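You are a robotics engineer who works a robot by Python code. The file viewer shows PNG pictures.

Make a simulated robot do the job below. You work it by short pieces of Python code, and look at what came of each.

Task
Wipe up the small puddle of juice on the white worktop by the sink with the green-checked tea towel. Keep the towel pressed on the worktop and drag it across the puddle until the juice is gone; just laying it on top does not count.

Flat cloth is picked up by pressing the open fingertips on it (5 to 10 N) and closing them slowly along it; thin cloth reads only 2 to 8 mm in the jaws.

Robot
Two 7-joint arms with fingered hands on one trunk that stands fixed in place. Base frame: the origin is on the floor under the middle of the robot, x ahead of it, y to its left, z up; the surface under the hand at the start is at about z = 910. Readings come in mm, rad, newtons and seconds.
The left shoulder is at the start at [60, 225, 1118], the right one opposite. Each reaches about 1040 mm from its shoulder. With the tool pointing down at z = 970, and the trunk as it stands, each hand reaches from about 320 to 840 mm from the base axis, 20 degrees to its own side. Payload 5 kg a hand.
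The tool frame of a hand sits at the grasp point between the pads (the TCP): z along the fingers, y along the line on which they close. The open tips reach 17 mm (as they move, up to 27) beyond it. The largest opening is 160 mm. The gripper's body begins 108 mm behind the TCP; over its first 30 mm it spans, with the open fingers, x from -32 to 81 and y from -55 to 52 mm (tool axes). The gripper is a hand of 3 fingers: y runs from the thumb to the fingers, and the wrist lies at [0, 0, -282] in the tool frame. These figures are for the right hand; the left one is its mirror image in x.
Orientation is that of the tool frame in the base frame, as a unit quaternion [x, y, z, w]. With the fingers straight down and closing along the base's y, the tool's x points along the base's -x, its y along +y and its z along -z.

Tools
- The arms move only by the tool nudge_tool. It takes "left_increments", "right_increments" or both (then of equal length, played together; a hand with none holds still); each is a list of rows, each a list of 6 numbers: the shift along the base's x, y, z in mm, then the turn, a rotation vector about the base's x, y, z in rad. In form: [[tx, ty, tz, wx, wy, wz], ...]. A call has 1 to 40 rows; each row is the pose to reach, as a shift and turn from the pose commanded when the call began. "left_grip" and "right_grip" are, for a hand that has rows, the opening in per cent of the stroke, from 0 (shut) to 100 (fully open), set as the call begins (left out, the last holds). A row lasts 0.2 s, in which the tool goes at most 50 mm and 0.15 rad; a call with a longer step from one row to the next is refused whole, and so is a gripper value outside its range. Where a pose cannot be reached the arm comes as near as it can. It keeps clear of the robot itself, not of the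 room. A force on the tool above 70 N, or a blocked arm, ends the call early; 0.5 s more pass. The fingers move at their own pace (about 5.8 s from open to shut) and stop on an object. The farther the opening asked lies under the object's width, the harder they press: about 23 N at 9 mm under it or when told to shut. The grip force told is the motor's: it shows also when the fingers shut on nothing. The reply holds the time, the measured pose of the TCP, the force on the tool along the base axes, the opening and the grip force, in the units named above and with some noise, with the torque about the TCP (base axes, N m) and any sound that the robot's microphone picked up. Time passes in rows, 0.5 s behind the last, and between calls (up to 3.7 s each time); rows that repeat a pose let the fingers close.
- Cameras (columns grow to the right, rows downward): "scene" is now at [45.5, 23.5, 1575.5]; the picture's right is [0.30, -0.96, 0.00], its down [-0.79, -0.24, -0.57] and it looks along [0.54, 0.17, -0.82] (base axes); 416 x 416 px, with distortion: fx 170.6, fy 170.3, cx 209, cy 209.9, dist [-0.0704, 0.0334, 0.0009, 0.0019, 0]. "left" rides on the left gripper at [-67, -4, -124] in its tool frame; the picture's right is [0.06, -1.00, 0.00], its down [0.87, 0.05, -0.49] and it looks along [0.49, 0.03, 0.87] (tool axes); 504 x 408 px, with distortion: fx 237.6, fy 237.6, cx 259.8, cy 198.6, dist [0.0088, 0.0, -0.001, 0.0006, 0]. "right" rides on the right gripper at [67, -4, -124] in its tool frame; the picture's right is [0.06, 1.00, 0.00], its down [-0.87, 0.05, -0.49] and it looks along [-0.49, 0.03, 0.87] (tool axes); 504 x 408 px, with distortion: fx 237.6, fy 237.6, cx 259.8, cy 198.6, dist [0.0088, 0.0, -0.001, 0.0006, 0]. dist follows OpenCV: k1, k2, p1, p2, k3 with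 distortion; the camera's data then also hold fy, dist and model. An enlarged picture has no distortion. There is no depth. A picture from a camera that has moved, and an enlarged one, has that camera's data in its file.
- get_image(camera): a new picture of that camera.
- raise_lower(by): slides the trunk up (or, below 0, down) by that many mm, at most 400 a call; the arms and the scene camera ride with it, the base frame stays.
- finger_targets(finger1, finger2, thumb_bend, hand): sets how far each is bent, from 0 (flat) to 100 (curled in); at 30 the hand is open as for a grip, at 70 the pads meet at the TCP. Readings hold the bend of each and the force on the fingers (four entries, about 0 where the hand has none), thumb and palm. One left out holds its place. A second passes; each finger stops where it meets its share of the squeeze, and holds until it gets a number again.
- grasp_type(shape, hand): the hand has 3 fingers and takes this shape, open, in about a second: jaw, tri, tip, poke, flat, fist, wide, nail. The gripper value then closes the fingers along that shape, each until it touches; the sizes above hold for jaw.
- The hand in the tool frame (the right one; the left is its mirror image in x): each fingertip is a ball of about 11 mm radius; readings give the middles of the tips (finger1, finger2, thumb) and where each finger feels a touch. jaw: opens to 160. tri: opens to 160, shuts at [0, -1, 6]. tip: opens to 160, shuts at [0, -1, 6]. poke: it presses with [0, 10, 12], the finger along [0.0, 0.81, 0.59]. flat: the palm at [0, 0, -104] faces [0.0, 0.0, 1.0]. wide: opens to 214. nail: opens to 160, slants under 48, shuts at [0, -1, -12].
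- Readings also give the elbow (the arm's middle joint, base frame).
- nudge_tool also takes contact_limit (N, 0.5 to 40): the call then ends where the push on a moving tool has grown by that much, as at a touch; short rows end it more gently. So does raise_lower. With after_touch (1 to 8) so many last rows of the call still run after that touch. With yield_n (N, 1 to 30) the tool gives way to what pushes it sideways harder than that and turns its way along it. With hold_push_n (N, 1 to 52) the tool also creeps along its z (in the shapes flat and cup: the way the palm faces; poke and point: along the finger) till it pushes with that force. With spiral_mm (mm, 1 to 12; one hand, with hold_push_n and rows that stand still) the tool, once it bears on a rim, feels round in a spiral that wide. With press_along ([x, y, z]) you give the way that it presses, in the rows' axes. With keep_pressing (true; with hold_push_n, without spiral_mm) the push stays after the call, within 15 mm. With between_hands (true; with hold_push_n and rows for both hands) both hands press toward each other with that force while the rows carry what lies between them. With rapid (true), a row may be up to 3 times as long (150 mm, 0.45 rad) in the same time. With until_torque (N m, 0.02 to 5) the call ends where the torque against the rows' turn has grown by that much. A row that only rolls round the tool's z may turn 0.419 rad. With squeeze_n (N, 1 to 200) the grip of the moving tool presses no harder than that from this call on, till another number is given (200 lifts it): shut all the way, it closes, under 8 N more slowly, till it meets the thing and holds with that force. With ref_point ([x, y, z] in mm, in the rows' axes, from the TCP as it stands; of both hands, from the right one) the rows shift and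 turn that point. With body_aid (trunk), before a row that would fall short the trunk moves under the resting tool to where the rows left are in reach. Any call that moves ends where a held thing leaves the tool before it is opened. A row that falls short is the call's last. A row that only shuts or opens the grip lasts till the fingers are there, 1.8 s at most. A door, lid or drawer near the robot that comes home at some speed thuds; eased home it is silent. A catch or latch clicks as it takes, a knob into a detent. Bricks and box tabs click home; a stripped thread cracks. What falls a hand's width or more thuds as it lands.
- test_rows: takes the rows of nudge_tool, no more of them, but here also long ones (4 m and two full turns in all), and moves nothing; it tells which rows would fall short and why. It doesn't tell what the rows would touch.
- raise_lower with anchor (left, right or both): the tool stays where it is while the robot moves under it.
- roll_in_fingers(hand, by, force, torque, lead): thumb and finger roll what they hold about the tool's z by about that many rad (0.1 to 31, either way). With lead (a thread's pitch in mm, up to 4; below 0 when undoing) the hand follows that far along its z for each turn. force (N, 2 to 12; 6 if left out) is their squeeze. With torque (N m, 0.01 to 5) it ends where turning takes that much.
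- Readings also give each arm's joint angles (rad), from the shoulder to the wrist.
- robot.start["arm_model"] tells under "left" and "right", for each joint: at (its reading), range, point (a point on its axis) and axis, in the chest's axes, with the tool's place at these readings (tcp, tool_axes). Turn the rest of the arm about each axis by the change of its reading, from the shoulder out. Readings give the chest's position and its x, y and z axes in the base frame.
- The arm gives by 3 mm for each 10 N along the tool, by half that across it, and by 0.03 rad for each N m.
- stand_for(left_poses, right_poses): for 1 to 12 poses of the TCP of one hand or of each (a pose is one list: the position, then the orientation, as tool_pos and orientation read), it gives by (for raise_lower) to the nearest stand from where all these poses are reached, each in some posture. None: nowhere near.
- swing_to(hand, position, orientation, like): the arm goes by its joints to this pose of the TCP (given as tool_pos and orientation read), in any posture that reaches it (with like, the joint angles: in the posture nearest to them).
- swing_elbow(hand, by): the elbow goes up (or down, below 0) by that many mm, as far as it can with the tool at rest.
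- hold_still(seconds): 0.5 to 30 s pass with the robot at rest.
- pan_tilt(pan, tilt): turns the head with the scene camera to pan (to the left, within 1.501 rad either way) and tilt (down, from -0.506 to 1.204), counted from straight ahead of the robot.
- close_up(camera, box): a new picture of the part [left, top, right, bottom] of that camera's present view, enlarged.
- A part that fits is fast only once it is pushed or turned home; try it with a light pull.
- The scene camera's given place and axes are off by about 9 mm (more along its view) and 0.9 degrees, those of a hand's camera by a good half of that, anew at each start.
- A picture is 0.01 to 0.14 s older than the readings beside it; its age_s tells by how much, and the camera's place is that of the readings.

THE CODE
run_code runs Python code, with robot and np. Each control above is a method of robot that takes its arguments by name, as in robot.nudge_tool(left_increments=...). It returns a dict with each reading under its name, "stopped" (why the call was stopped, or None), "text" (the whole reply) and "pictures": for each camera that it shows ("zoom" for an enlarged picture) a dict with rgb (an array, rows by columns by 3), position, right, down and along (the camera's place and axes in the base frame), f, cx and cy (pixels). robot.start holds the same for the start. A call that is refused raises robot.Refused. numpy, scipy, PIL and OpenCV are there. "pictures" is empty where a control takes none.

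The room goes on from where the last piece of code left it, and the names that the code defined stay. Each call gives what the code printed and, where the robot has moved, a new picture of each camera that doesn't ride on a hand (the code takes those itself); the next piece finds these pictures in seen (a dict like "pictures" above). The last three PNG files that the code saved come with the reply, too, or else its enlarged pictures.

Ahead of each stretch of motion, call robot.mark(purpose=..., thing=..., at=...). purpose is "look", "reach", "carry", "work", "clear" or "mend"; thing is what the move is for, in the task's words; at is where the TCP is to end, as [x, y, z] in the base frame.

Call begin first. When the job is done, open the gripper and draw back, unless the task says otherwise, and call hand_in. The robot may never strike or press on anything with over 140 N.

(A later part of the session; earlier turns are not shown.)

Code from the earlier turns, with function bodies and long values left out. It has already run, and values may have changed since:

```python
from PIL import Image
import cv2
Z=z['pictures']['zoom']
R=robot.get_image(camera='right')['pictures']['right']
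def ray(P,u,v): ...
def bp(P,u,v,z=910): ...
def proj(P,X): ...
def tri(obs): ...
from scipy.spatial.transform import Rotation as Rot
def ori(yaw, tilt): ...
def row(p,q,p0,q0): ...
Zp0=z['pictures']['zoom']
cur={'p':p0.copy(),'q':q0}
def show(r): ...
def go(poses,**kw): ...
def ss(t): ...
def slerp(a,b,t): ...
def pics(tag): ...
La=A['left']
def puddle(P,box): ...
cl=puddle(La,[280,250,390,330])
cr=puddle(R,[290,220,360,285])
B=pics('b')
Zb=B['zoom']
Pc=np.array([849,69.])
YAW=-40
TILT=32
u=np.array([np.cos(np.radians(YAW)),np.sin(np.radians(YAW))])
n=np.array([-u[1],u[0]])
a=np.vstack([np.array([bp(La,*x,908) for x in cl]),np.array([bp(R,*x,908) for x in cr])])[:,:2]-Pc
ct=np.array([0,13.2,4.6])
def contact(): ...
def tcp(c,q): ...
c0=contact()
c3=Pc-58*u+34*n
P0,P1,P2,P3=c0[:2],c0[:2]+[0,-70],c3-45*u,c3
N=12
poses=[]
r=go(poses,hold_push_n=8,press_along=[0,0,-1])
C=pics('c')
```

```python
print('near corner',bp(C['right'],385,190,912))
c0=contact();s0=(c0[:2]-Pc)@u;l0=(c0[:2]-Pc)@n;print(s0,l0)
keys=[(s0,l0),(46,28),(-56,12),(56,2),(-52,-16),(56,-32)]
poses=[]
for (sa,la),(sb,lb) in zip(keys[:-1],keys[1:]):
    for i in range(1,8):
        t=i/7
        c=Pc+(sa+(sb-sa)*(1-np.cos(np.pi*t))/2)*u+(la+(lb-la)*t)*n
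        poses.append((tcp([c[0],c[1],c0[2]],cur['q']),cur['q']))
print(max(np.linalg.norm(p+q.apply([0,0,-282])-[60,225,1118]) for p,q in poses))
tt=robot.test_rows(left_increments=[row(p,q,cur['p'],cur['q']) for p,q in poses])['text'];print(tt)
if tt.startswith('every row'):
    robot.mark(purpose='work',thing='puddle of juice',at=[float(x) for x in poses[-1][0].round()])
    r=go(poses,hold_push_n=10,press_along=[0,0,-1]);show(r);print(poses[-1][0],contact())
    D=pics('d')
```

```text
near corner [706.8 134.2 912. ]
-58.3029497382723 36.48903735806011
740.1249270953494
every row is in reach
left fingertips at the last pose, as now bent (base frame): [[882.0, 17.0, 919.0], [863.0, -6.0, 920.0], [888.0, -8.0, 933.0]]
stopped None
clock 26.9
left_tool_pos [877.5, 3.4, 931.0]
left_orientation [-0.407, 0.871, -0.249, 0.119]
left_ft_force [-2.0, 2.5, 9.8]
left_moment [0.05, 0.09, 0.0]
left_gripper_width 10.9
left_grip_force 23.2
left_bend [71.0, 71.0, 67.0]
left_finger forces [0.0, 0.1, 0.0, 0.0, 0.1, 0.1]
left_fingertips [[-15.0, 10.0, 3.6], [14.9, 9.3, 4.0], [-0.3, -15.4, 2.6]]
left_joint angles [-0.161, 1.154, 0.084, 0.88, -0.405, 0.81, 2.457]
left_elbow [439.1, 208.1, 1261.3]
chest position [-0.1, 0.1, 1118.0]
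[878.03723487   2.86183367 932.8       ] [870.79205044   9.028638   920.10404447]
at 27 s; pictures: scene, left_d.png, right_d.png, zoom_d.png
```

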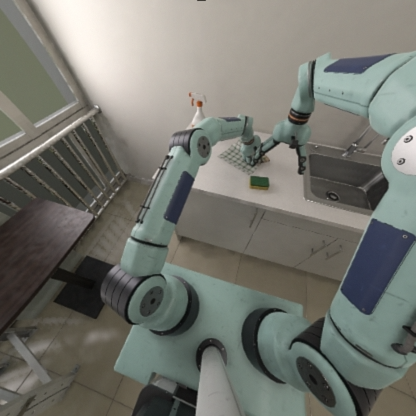

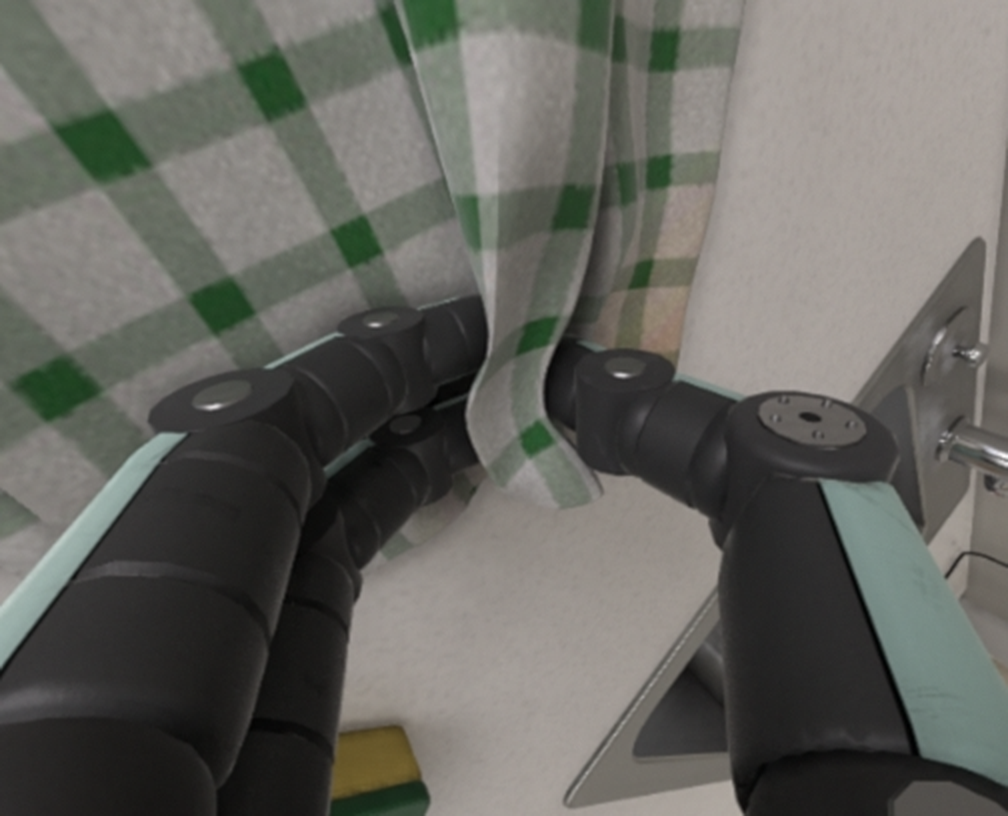

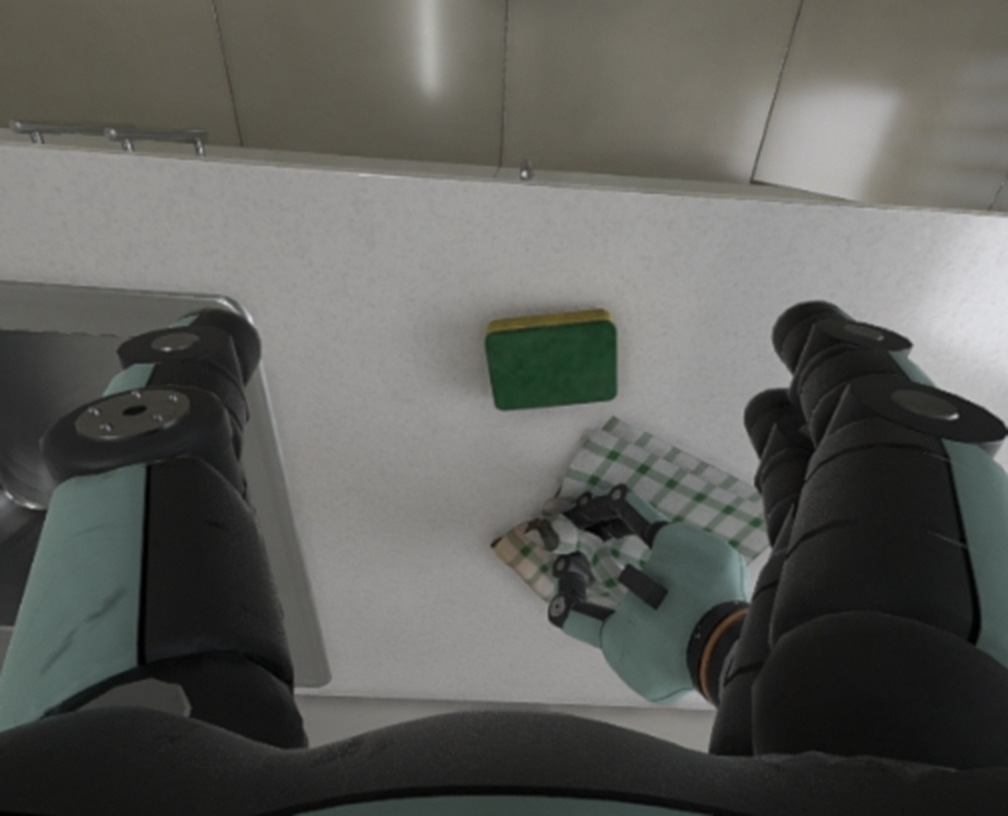

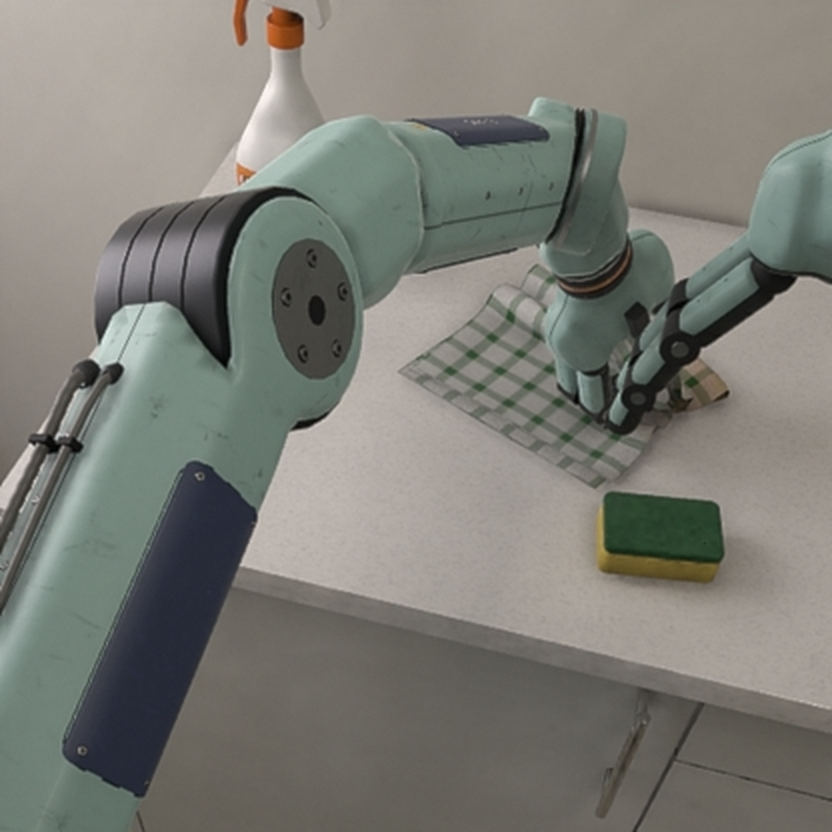

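```python
c0=contact();s0=(c0[:2]-Pc)@u;l0=(c0[:2]-Pc)@n
keys=[(s0,l0),(-52,-12),(50,18)]
poses=[]
for (sa,la),(sb,lb) in zip(keys[:-1],keys[1:]):
    for i in range(1,8):
        t=i/7
        c=Pc+(sa+(sb-sa)*(1-np.cos(np.pi*t))/2)*u+(la+(lb-la)*t)*n
        poses.append((tcp([c[0],c[1],c0[2]],cur['q']),cur['q']))
# last stroke runs on, off the spot, to the towel's old place
from scipy.interpolate import CubicSpline
W=np.array([Pc+50*u+18*n,Pc+5*u+32*n,Pc-58*u+34*n,[782,172],[762,215],[759,248]])
d=np.r_[0,np.cumsum(np.linalg.norm(np.diff(W,axis=0),axis=1))];sp=CubicSpline(d,W)
N=20
for i in range(1,N+1):
    s=ss(i/N)*d[-1];c=sp(s)
    f=ss((s-d[2]+25)/(d[-1]-d[2]+25))
    fy=ss((s-d[2]+35)/(d[-1]-d[2]+15))
    q=ori(YAW*(1-fy),TILT*(1-f))
    poses.append((tcp([c[0],c[1],c0[2]+4.5*f],q),q))
    print(c.round(),round(YAW*(1-fy)),round(TILT*(1-f)))
print(max(np.linalg.norm(p+q.apply([0,0,-282])-[60,225,1118]) for p,q in poses), max((b[1]*a[1].inv()).magnitude() for a,b in zip(poses[:-1],poses[1:])))
tt=robot.test_rows(left_increments=[row(p,q,cur['p'],cur['q']) for p,q in poses])['text'];print(tt)
if tt.startswith('every row'):
    robot.mark(purpose='work',thing='puddle of juice',at=[float(x) for x in poses[-1][0].round()])
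    r=go(poses,hold_push_n=10,press_along=[0,0,-1]);show(r);print(poses[-1][0],contact())
    E=pics('e')
```

```text
[898.  52.] -40 32
[896.  57.] -40 32
[892.  65.] -40 32
[886.  74.] -40 32
[879.  84.] -40 32
[869.  95.] -40 32
[857. 107.] -40 32
[844. 118.] -39 32
[829. 130.] -36 31
[814. 142.] -30 27
[800. 153.] -23 23
[787. 166.] -16 18
[776. 180.] -10 13
[769. 195.] -5 8
[764. 209.] -2 5
[761. 222.] 0 2
[759. 233.] 0 1
[759. 241.] 0 0
[759. 246.] 0 0
[759. 248.] 0 0
737.7511951289079 0.15233953623140592
every row is in reach
left fingertips at the last pose, as now bent (base frame): [[763.0, 261.0, 920.0], [764.0, 231.0, 920.0], [788.0, 246.0, 921.0]]
Traceback (most recent call last):
  File "code10", line 26, in <module>
    r=go(poses,hold_push_n=10,press_along=[0,0,-1]);show(r);print(poses[-1][0],contact())
  File "code4", line 8, in go
    r=robot.nudge_tool(left_increments=rows,**kw)
Refused: row 26 steps farther than a row can; nothing moved
at 27 s; pictures: scene
```

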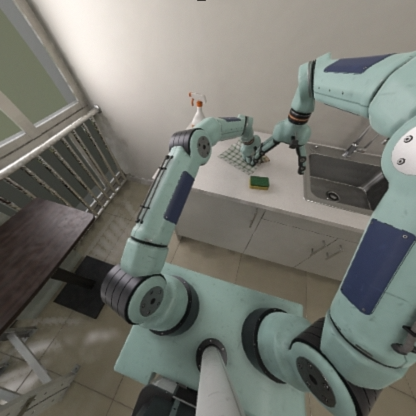

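```python
poses=poses[:14]
N=23
for i in range(1,N+1):
    s=ss(i/N)*d[-1];c=sp(s)
    f=ss((s-d[2]+25)/(d[-1]-d[2]+25))
    fy=ss((s-d[2]+35)/(d[-1]-d[2]+15))
    q=ori(YAW*(1-fy),TILT*(1-f))
    poses.append((tcp([c[0],c[1],c0[2]+4.5*f],q),q))
print(max((b[1]*a[1].inv()).magnitude() for a,b in zip(poses[:-1],poses[1:])))
robot.mark(purpose='work',thing='puddle of juice',at=[float(x) for x in poses[-1][0].round()])
r=go(poses,hold_push_n=10,press_along=[0,0,-1]);show(r);print(poses[-1][0],contact())
E=pics('e')
```

```text
0.13205857566465362
stopped None
clock 34.7
left_tool_pos [773.1, 242.6, 930.5]
left_orientation [-0.706, 0.709, -0.005, 0.002]
left_ft_force [-0.1, -4.1, 9.8]
left_moment [-0.07, -0.09, -0.02]
left_gripper_width 10.3
left_grip_force 23.5
left_bend [71.0, 71.0, 67.0]
left_finger forces [0.0, 0.1, 0.0, 0.1, 0.0, 0.0]
left_fingertips [[-14.7, 9.3, 5.6], [14.8, 9.5, 5.1], [-0.2, -13.6, 1.7]]
left_joint angles [-0.175, 1.058, -0.394, 0.873, -0.424, 1.457, 2.695]
left_elbow [422.6, 236.7, 1292.4]
chest position [0.3, -0.6, 1118.0]
[772.2        248.         929.20404447] [759.9 242.6 925.9]
at 36 s; pictures: scene, left_e.png, right_e.png, zoom_e.png
```

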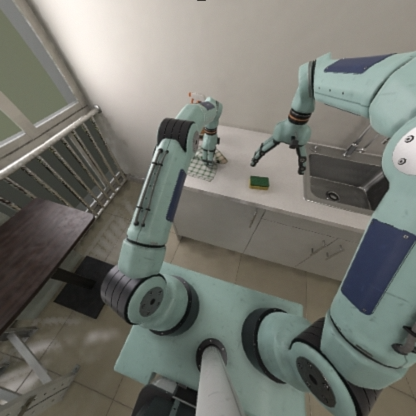

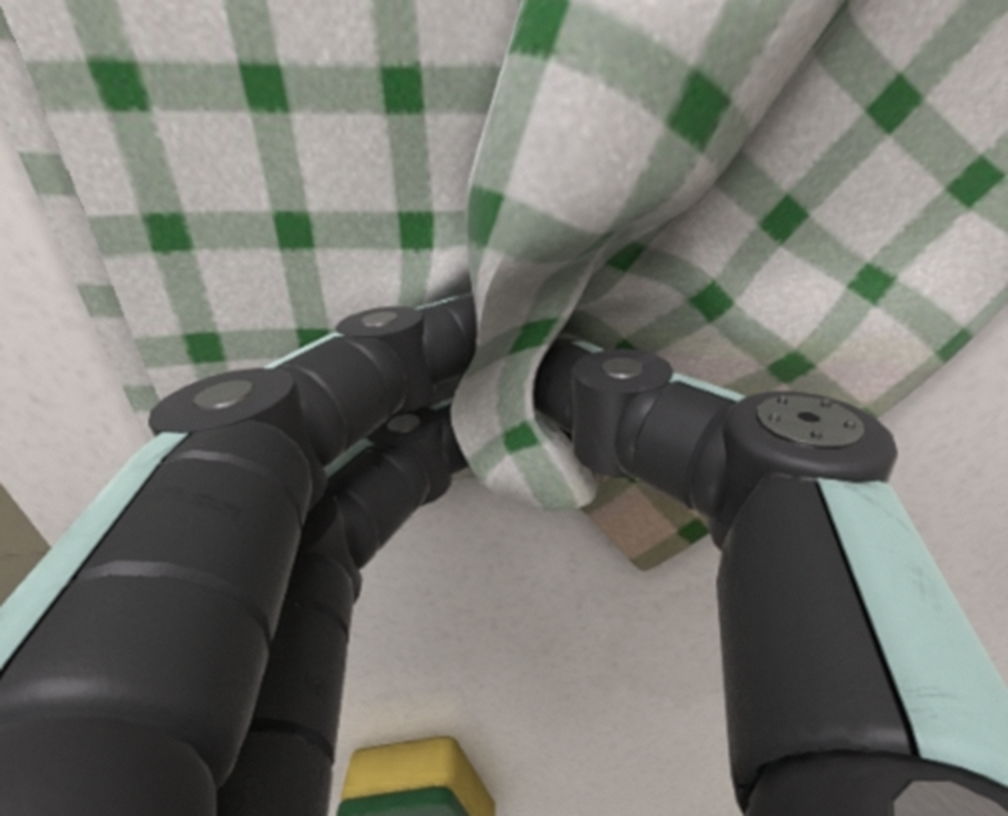

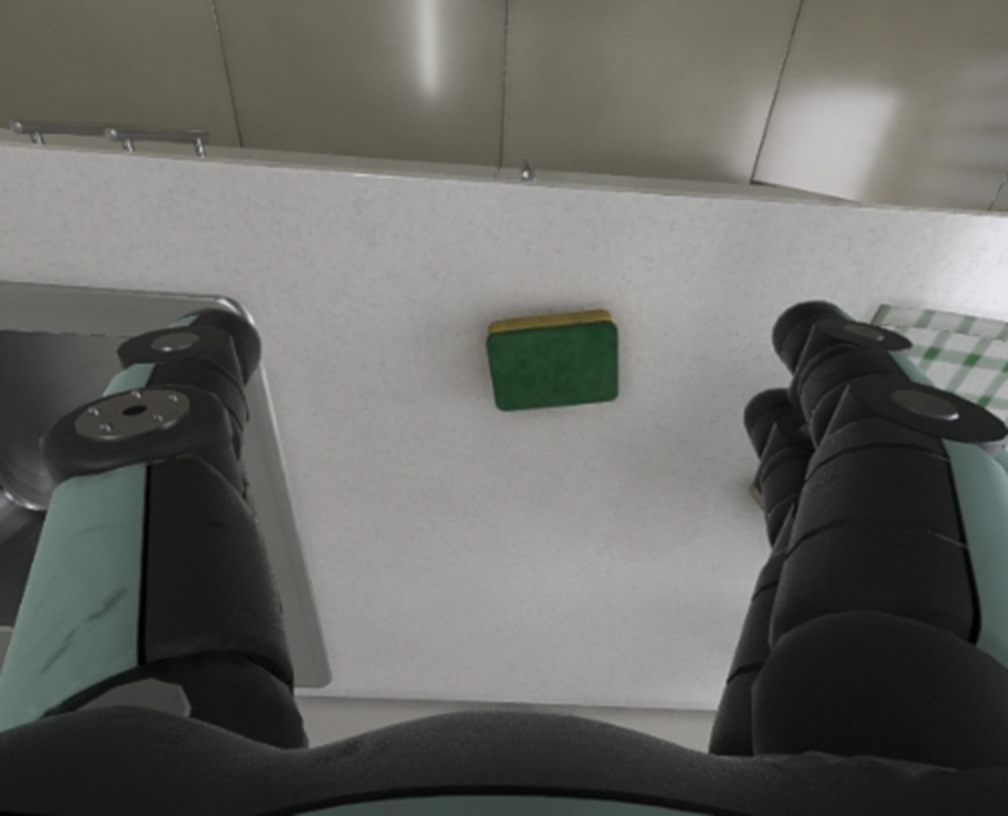

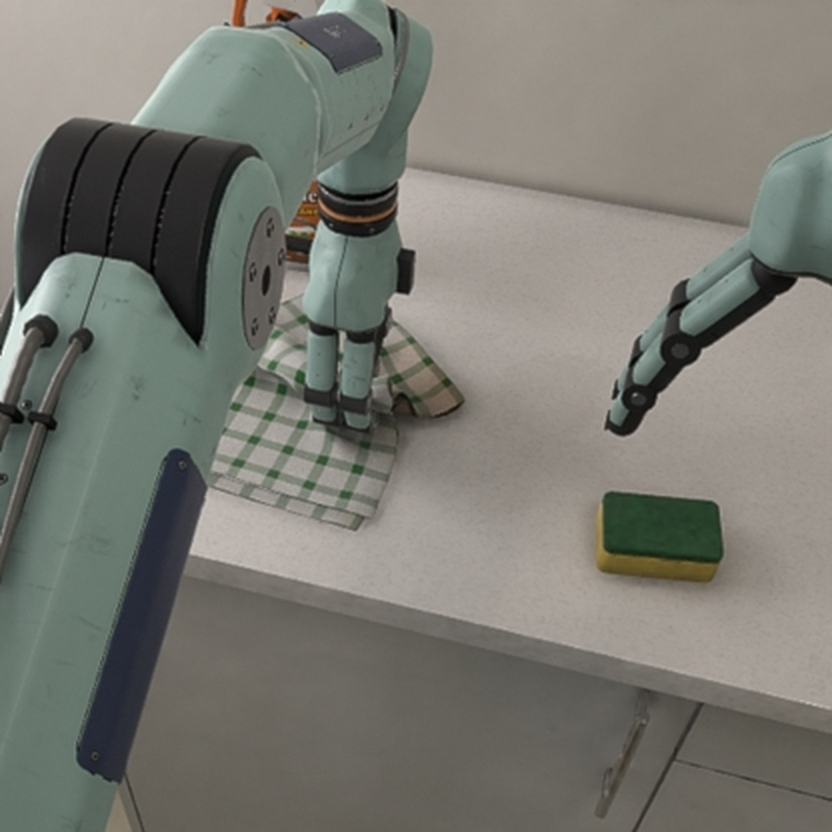

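```python
def avg(cam,box,k=4):
    ims=[robot.close_up(camera=cam,box=box)['pictures']['zoom'] for _ in range(k)]
    return np.mean([i['rgb'].astype(float) for i in ims],0),ims[0]
def enh(im):
    g=cv2.GaussianBlur(im,(0,0),2);d=(g[...,0]-g[...,2])/g.mean(2)*150;d-=np.median(d)
    return np.repeat(np.clip(128+d*20,0,255)[...,None],3,2)
a1,P1_=avg('right',[280,210,380,290]);a2,P2_=avg('right',[210,175,400,330]);a3,P3_=avg('scene',[212,130,272,190])
for nm,a in [('chk1',a1),('chk2',a2),('chk3',a3)]:
    Image.fromarray(np.hstack([a,enh(a)]).astype(np.uint8)).save(nm+'.png')
print('spot now',a1[160:280,190:310].mean((0,1)),'around',a1[20:100,20:150].mean((0,1)),'spot before',Zp0['rgb'][160:280,190:310].mean((0,1)))
```

```text
spot now [137.73710069 136.03675347 133.60939236] around [135.56206731 134.18730769 131.52387019] spot before [116.64840278  92.44354167  69.67236111]
at 36 s; pictures: chk1.png, chk2.png, chk3.png
```

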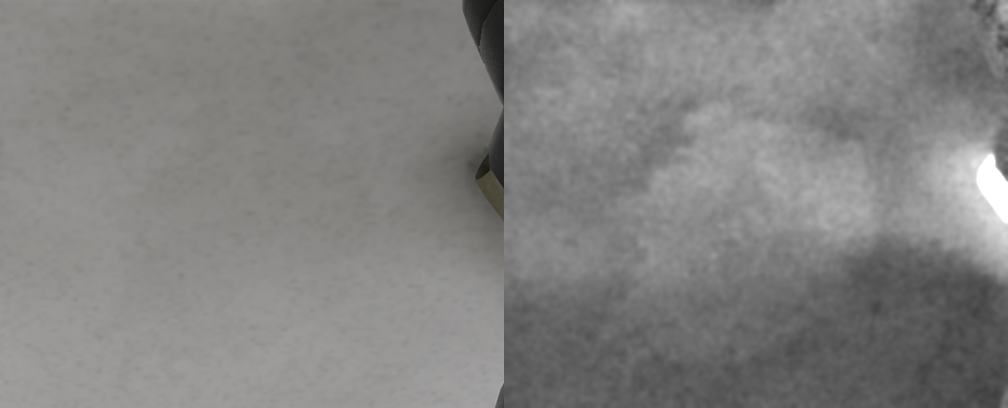

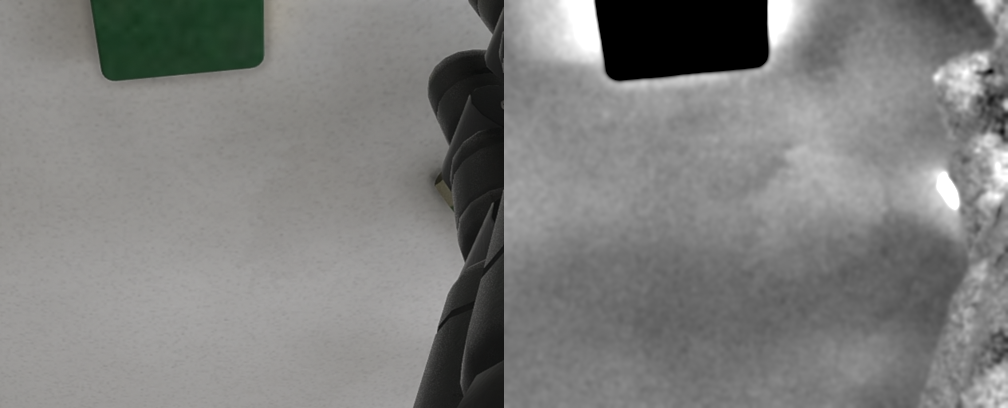

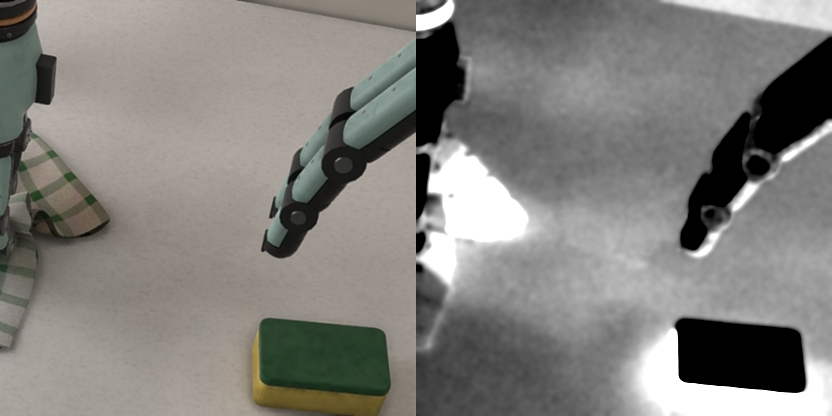

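```python
a1,P1_=avg('right',[280,210,380,290],12)
g=cv2.GaussianBlur(a1,(0,0),3)
dd=np.log(g[...,0]/g[...,2]);lum=np.log(g.mean(2))
g0=cv2.GaussianBlur(Zp0['rgb'].astype(float),(0,0),3)
print('orig',np.log(g0[220,240,0]/g0[220,240,2]))
for y in [130,170,210,250,300,340]:
    print(y,(dd[y-8:y+8,60:440].reshape(16,19,20).mean((0,2))*1000).round().astype(int))
hp=lum-cv2.GaussianBlur(np.minimum(np.maximum(lum,np.log(120)),9),(0,0),45)
hd=np.clip(dd,0,0.06);hd=hd-cv2.GaussianBlur(hd,(0,0),60)
Image.fromarray(np.hstack([np.clip(128+hp*4000,0,255),np.clip(128+hd*12000,0,255)]).astype(np.uint8)).save('chk1.png')
print(proj(E['left'],[849,69,908]))
a4,P4_=avg('left',[230,270,380,392],6)
Image.fromarray(np.hstack([a4,enh(a4)]).astype(np.uint8)).save('chk2.png')
```

```text
orig 0.544380180801317
130 [30 31 29 27 26 25 33 35 35 36 36 32 27 23 23 25 25 28 30]
170 [25 26 25 25 28 33 36 36 34 35 38 36 36 36 35 30 29 33 40]
210 [25 25 27 29 31 31 31 30 30 32 33 35 36 39 39 34 31 34 36]
250 [28 28 26 27 30 30 29 28 25 26 26 25 27 27 25 20 18 21 23]
300 [20 19 19 22 23 22 20 20 20 21 19 18 18 17 13 13 13 13 12]
340 [16 16 17 16 19 20 20 19 18 18 16 14 12 14 14 13 13 14 12]
[345.8215178  328.93147832]
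at 36 s; pictures: chk1.png, chk2.png
```

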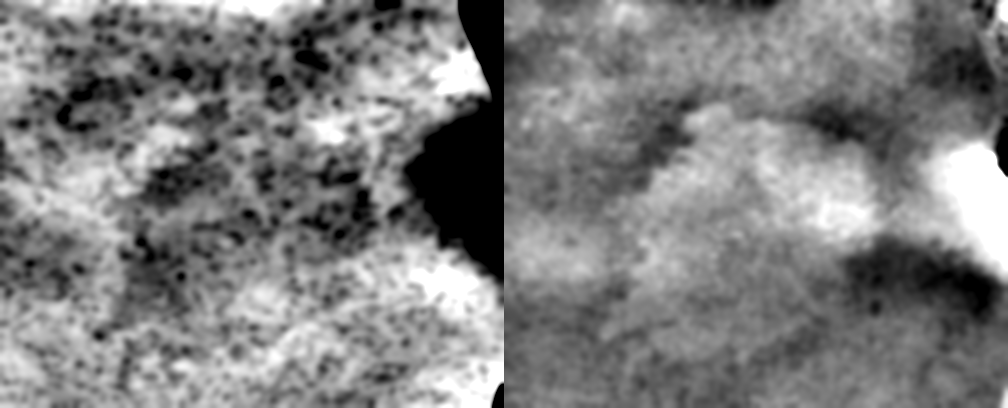

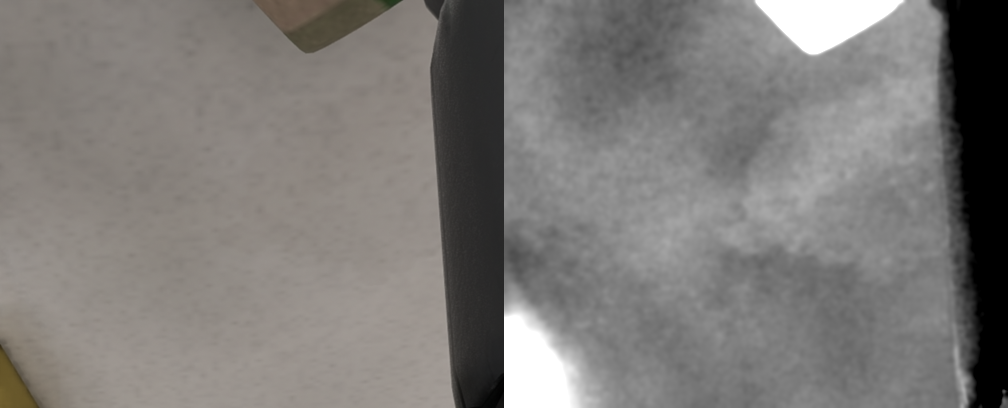

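```python
pa=cur['p'].copy();pe=np.array([640,380,1120.])
poses=[(pa+[0,0,z_],cur['q']) for z_ in [5,7,8,9,10,11,13,16]]
pb=poses[-1][0];Q0,Q1,Q2,Q3=pb,pb+[0,0,110],np.array([720,300,1110.]),pe
N=12
for i in range(1,N+1):
    t=ss(i/N)
    poses.append(((1-t)**3*Q0+3*(1-t)**2*t*Q1+3*(1-t)*t*t*Q2+t**3*Q3,ori(-25*t*t,0)))
print(max(np.linalg.norm(b[0]-a[0]) for a,b in zip(poses[:-1],poses[1:])))
tt=robot.test_rows(left_increments=[row(p,q,cur['p'],cur['q']) for p,q in poses])['text'];print(tt)
if tt.startswith('every row'):
    robot.mark(purpose='clear',thing='green-checked tea towel',at=[640,380,1120])
    r=go(poses,left_grip=70);show(r)
    F=pics('f')
    Zf=robot.close_up(camera='scene',box=[145,80,315,250])['pictures']['zoom']
    Image.fromarray(np.hstack([Z['rgb'],Zf['rgb']])).resize((1456,728),Image.LANCZOS).save('zoom_f.png')
```

```text
33.35759991491556
every row is in reach
left fingertips at the last pose, as now bent (base frame): [[637.0, 401.0, 1109.0], [624.0, 374.0, 1109.0], [652.0, 377.0, 1112.0]]
stopped None
clock 40.0
left_tool_pos [636.7, 382.7, 1114.8]
left_orientation [-0.54, 0.842, -0.002, -0.002]
left_ft_force [0.0, 0.1, -0.2]
left_moment [0.0, -0.03, 0.0]
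left_gripper_width 111.5
left_grip_force 0.1
left_bend [42.0, 42.0, 43.0]
left_finger forces [0.0, 0.1, 0.0, 0.0, 0.0, 0.0]
left_fingertips [[-14.7, 65.6, 5.6], [15.0, 65.8, 7.5], [-0.7, -68.7, 4.3]]
left_joint angles [-0.175, 0.524, -0.438, 1.239, -0.607, 1.611, 2.049]
left_elbow [290.1, 316.9, 1432.8]
chest position [0.6, -0.1, 1118.0]
at 40 s; pictures: scene, left_f.png, right_f.png, zoom_f.png
```

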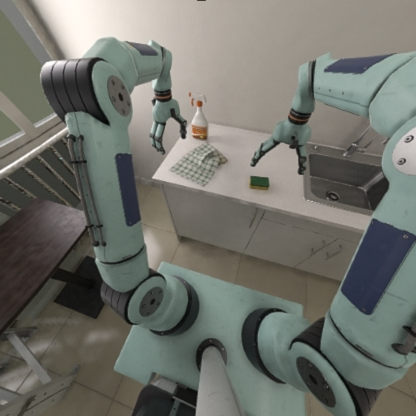

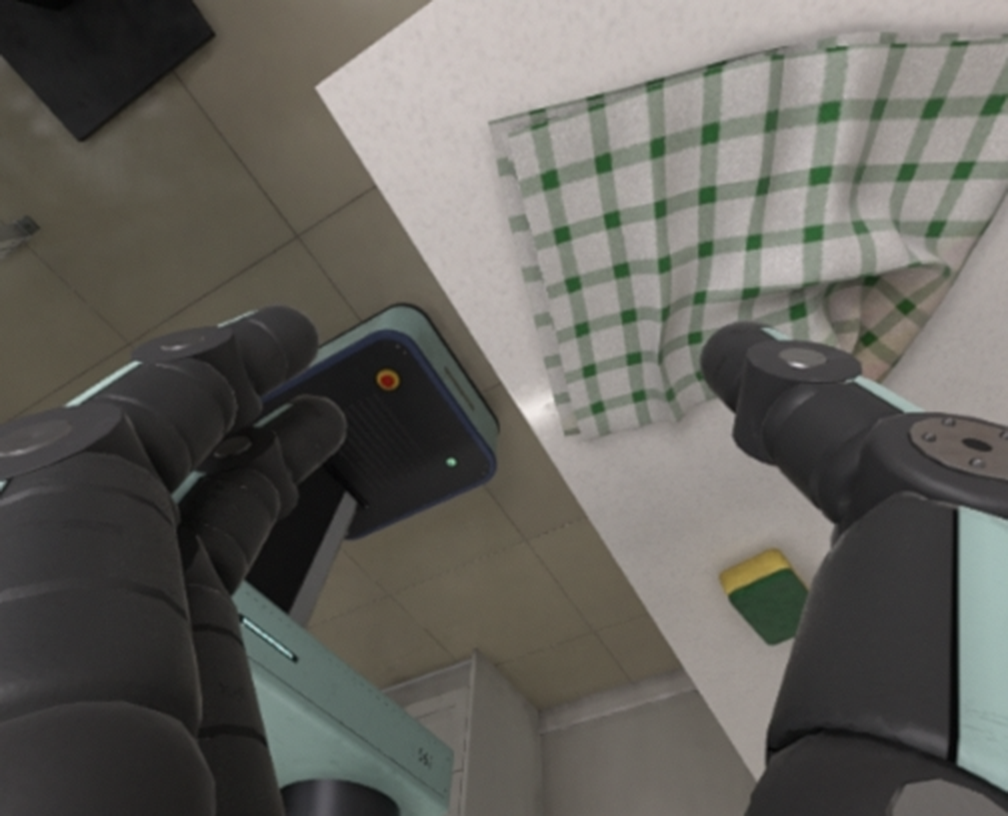

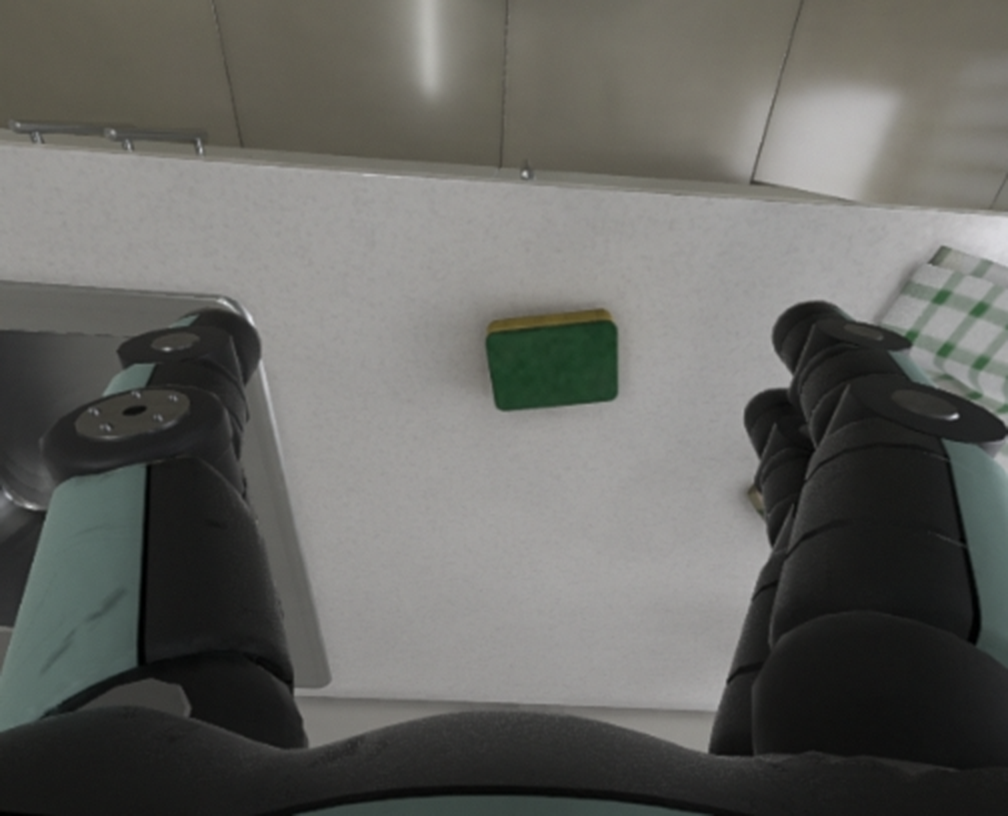

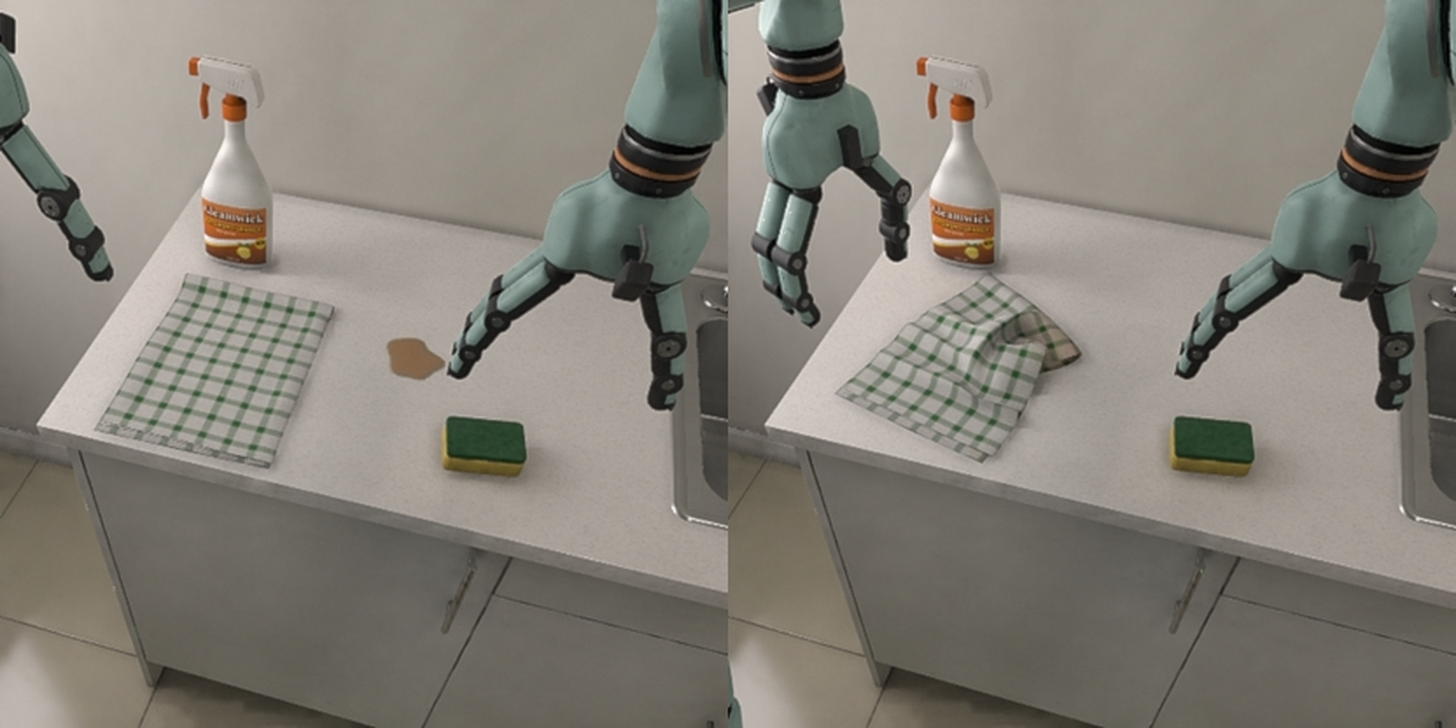

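Request:
hand_in()

```text
Handed in.
```

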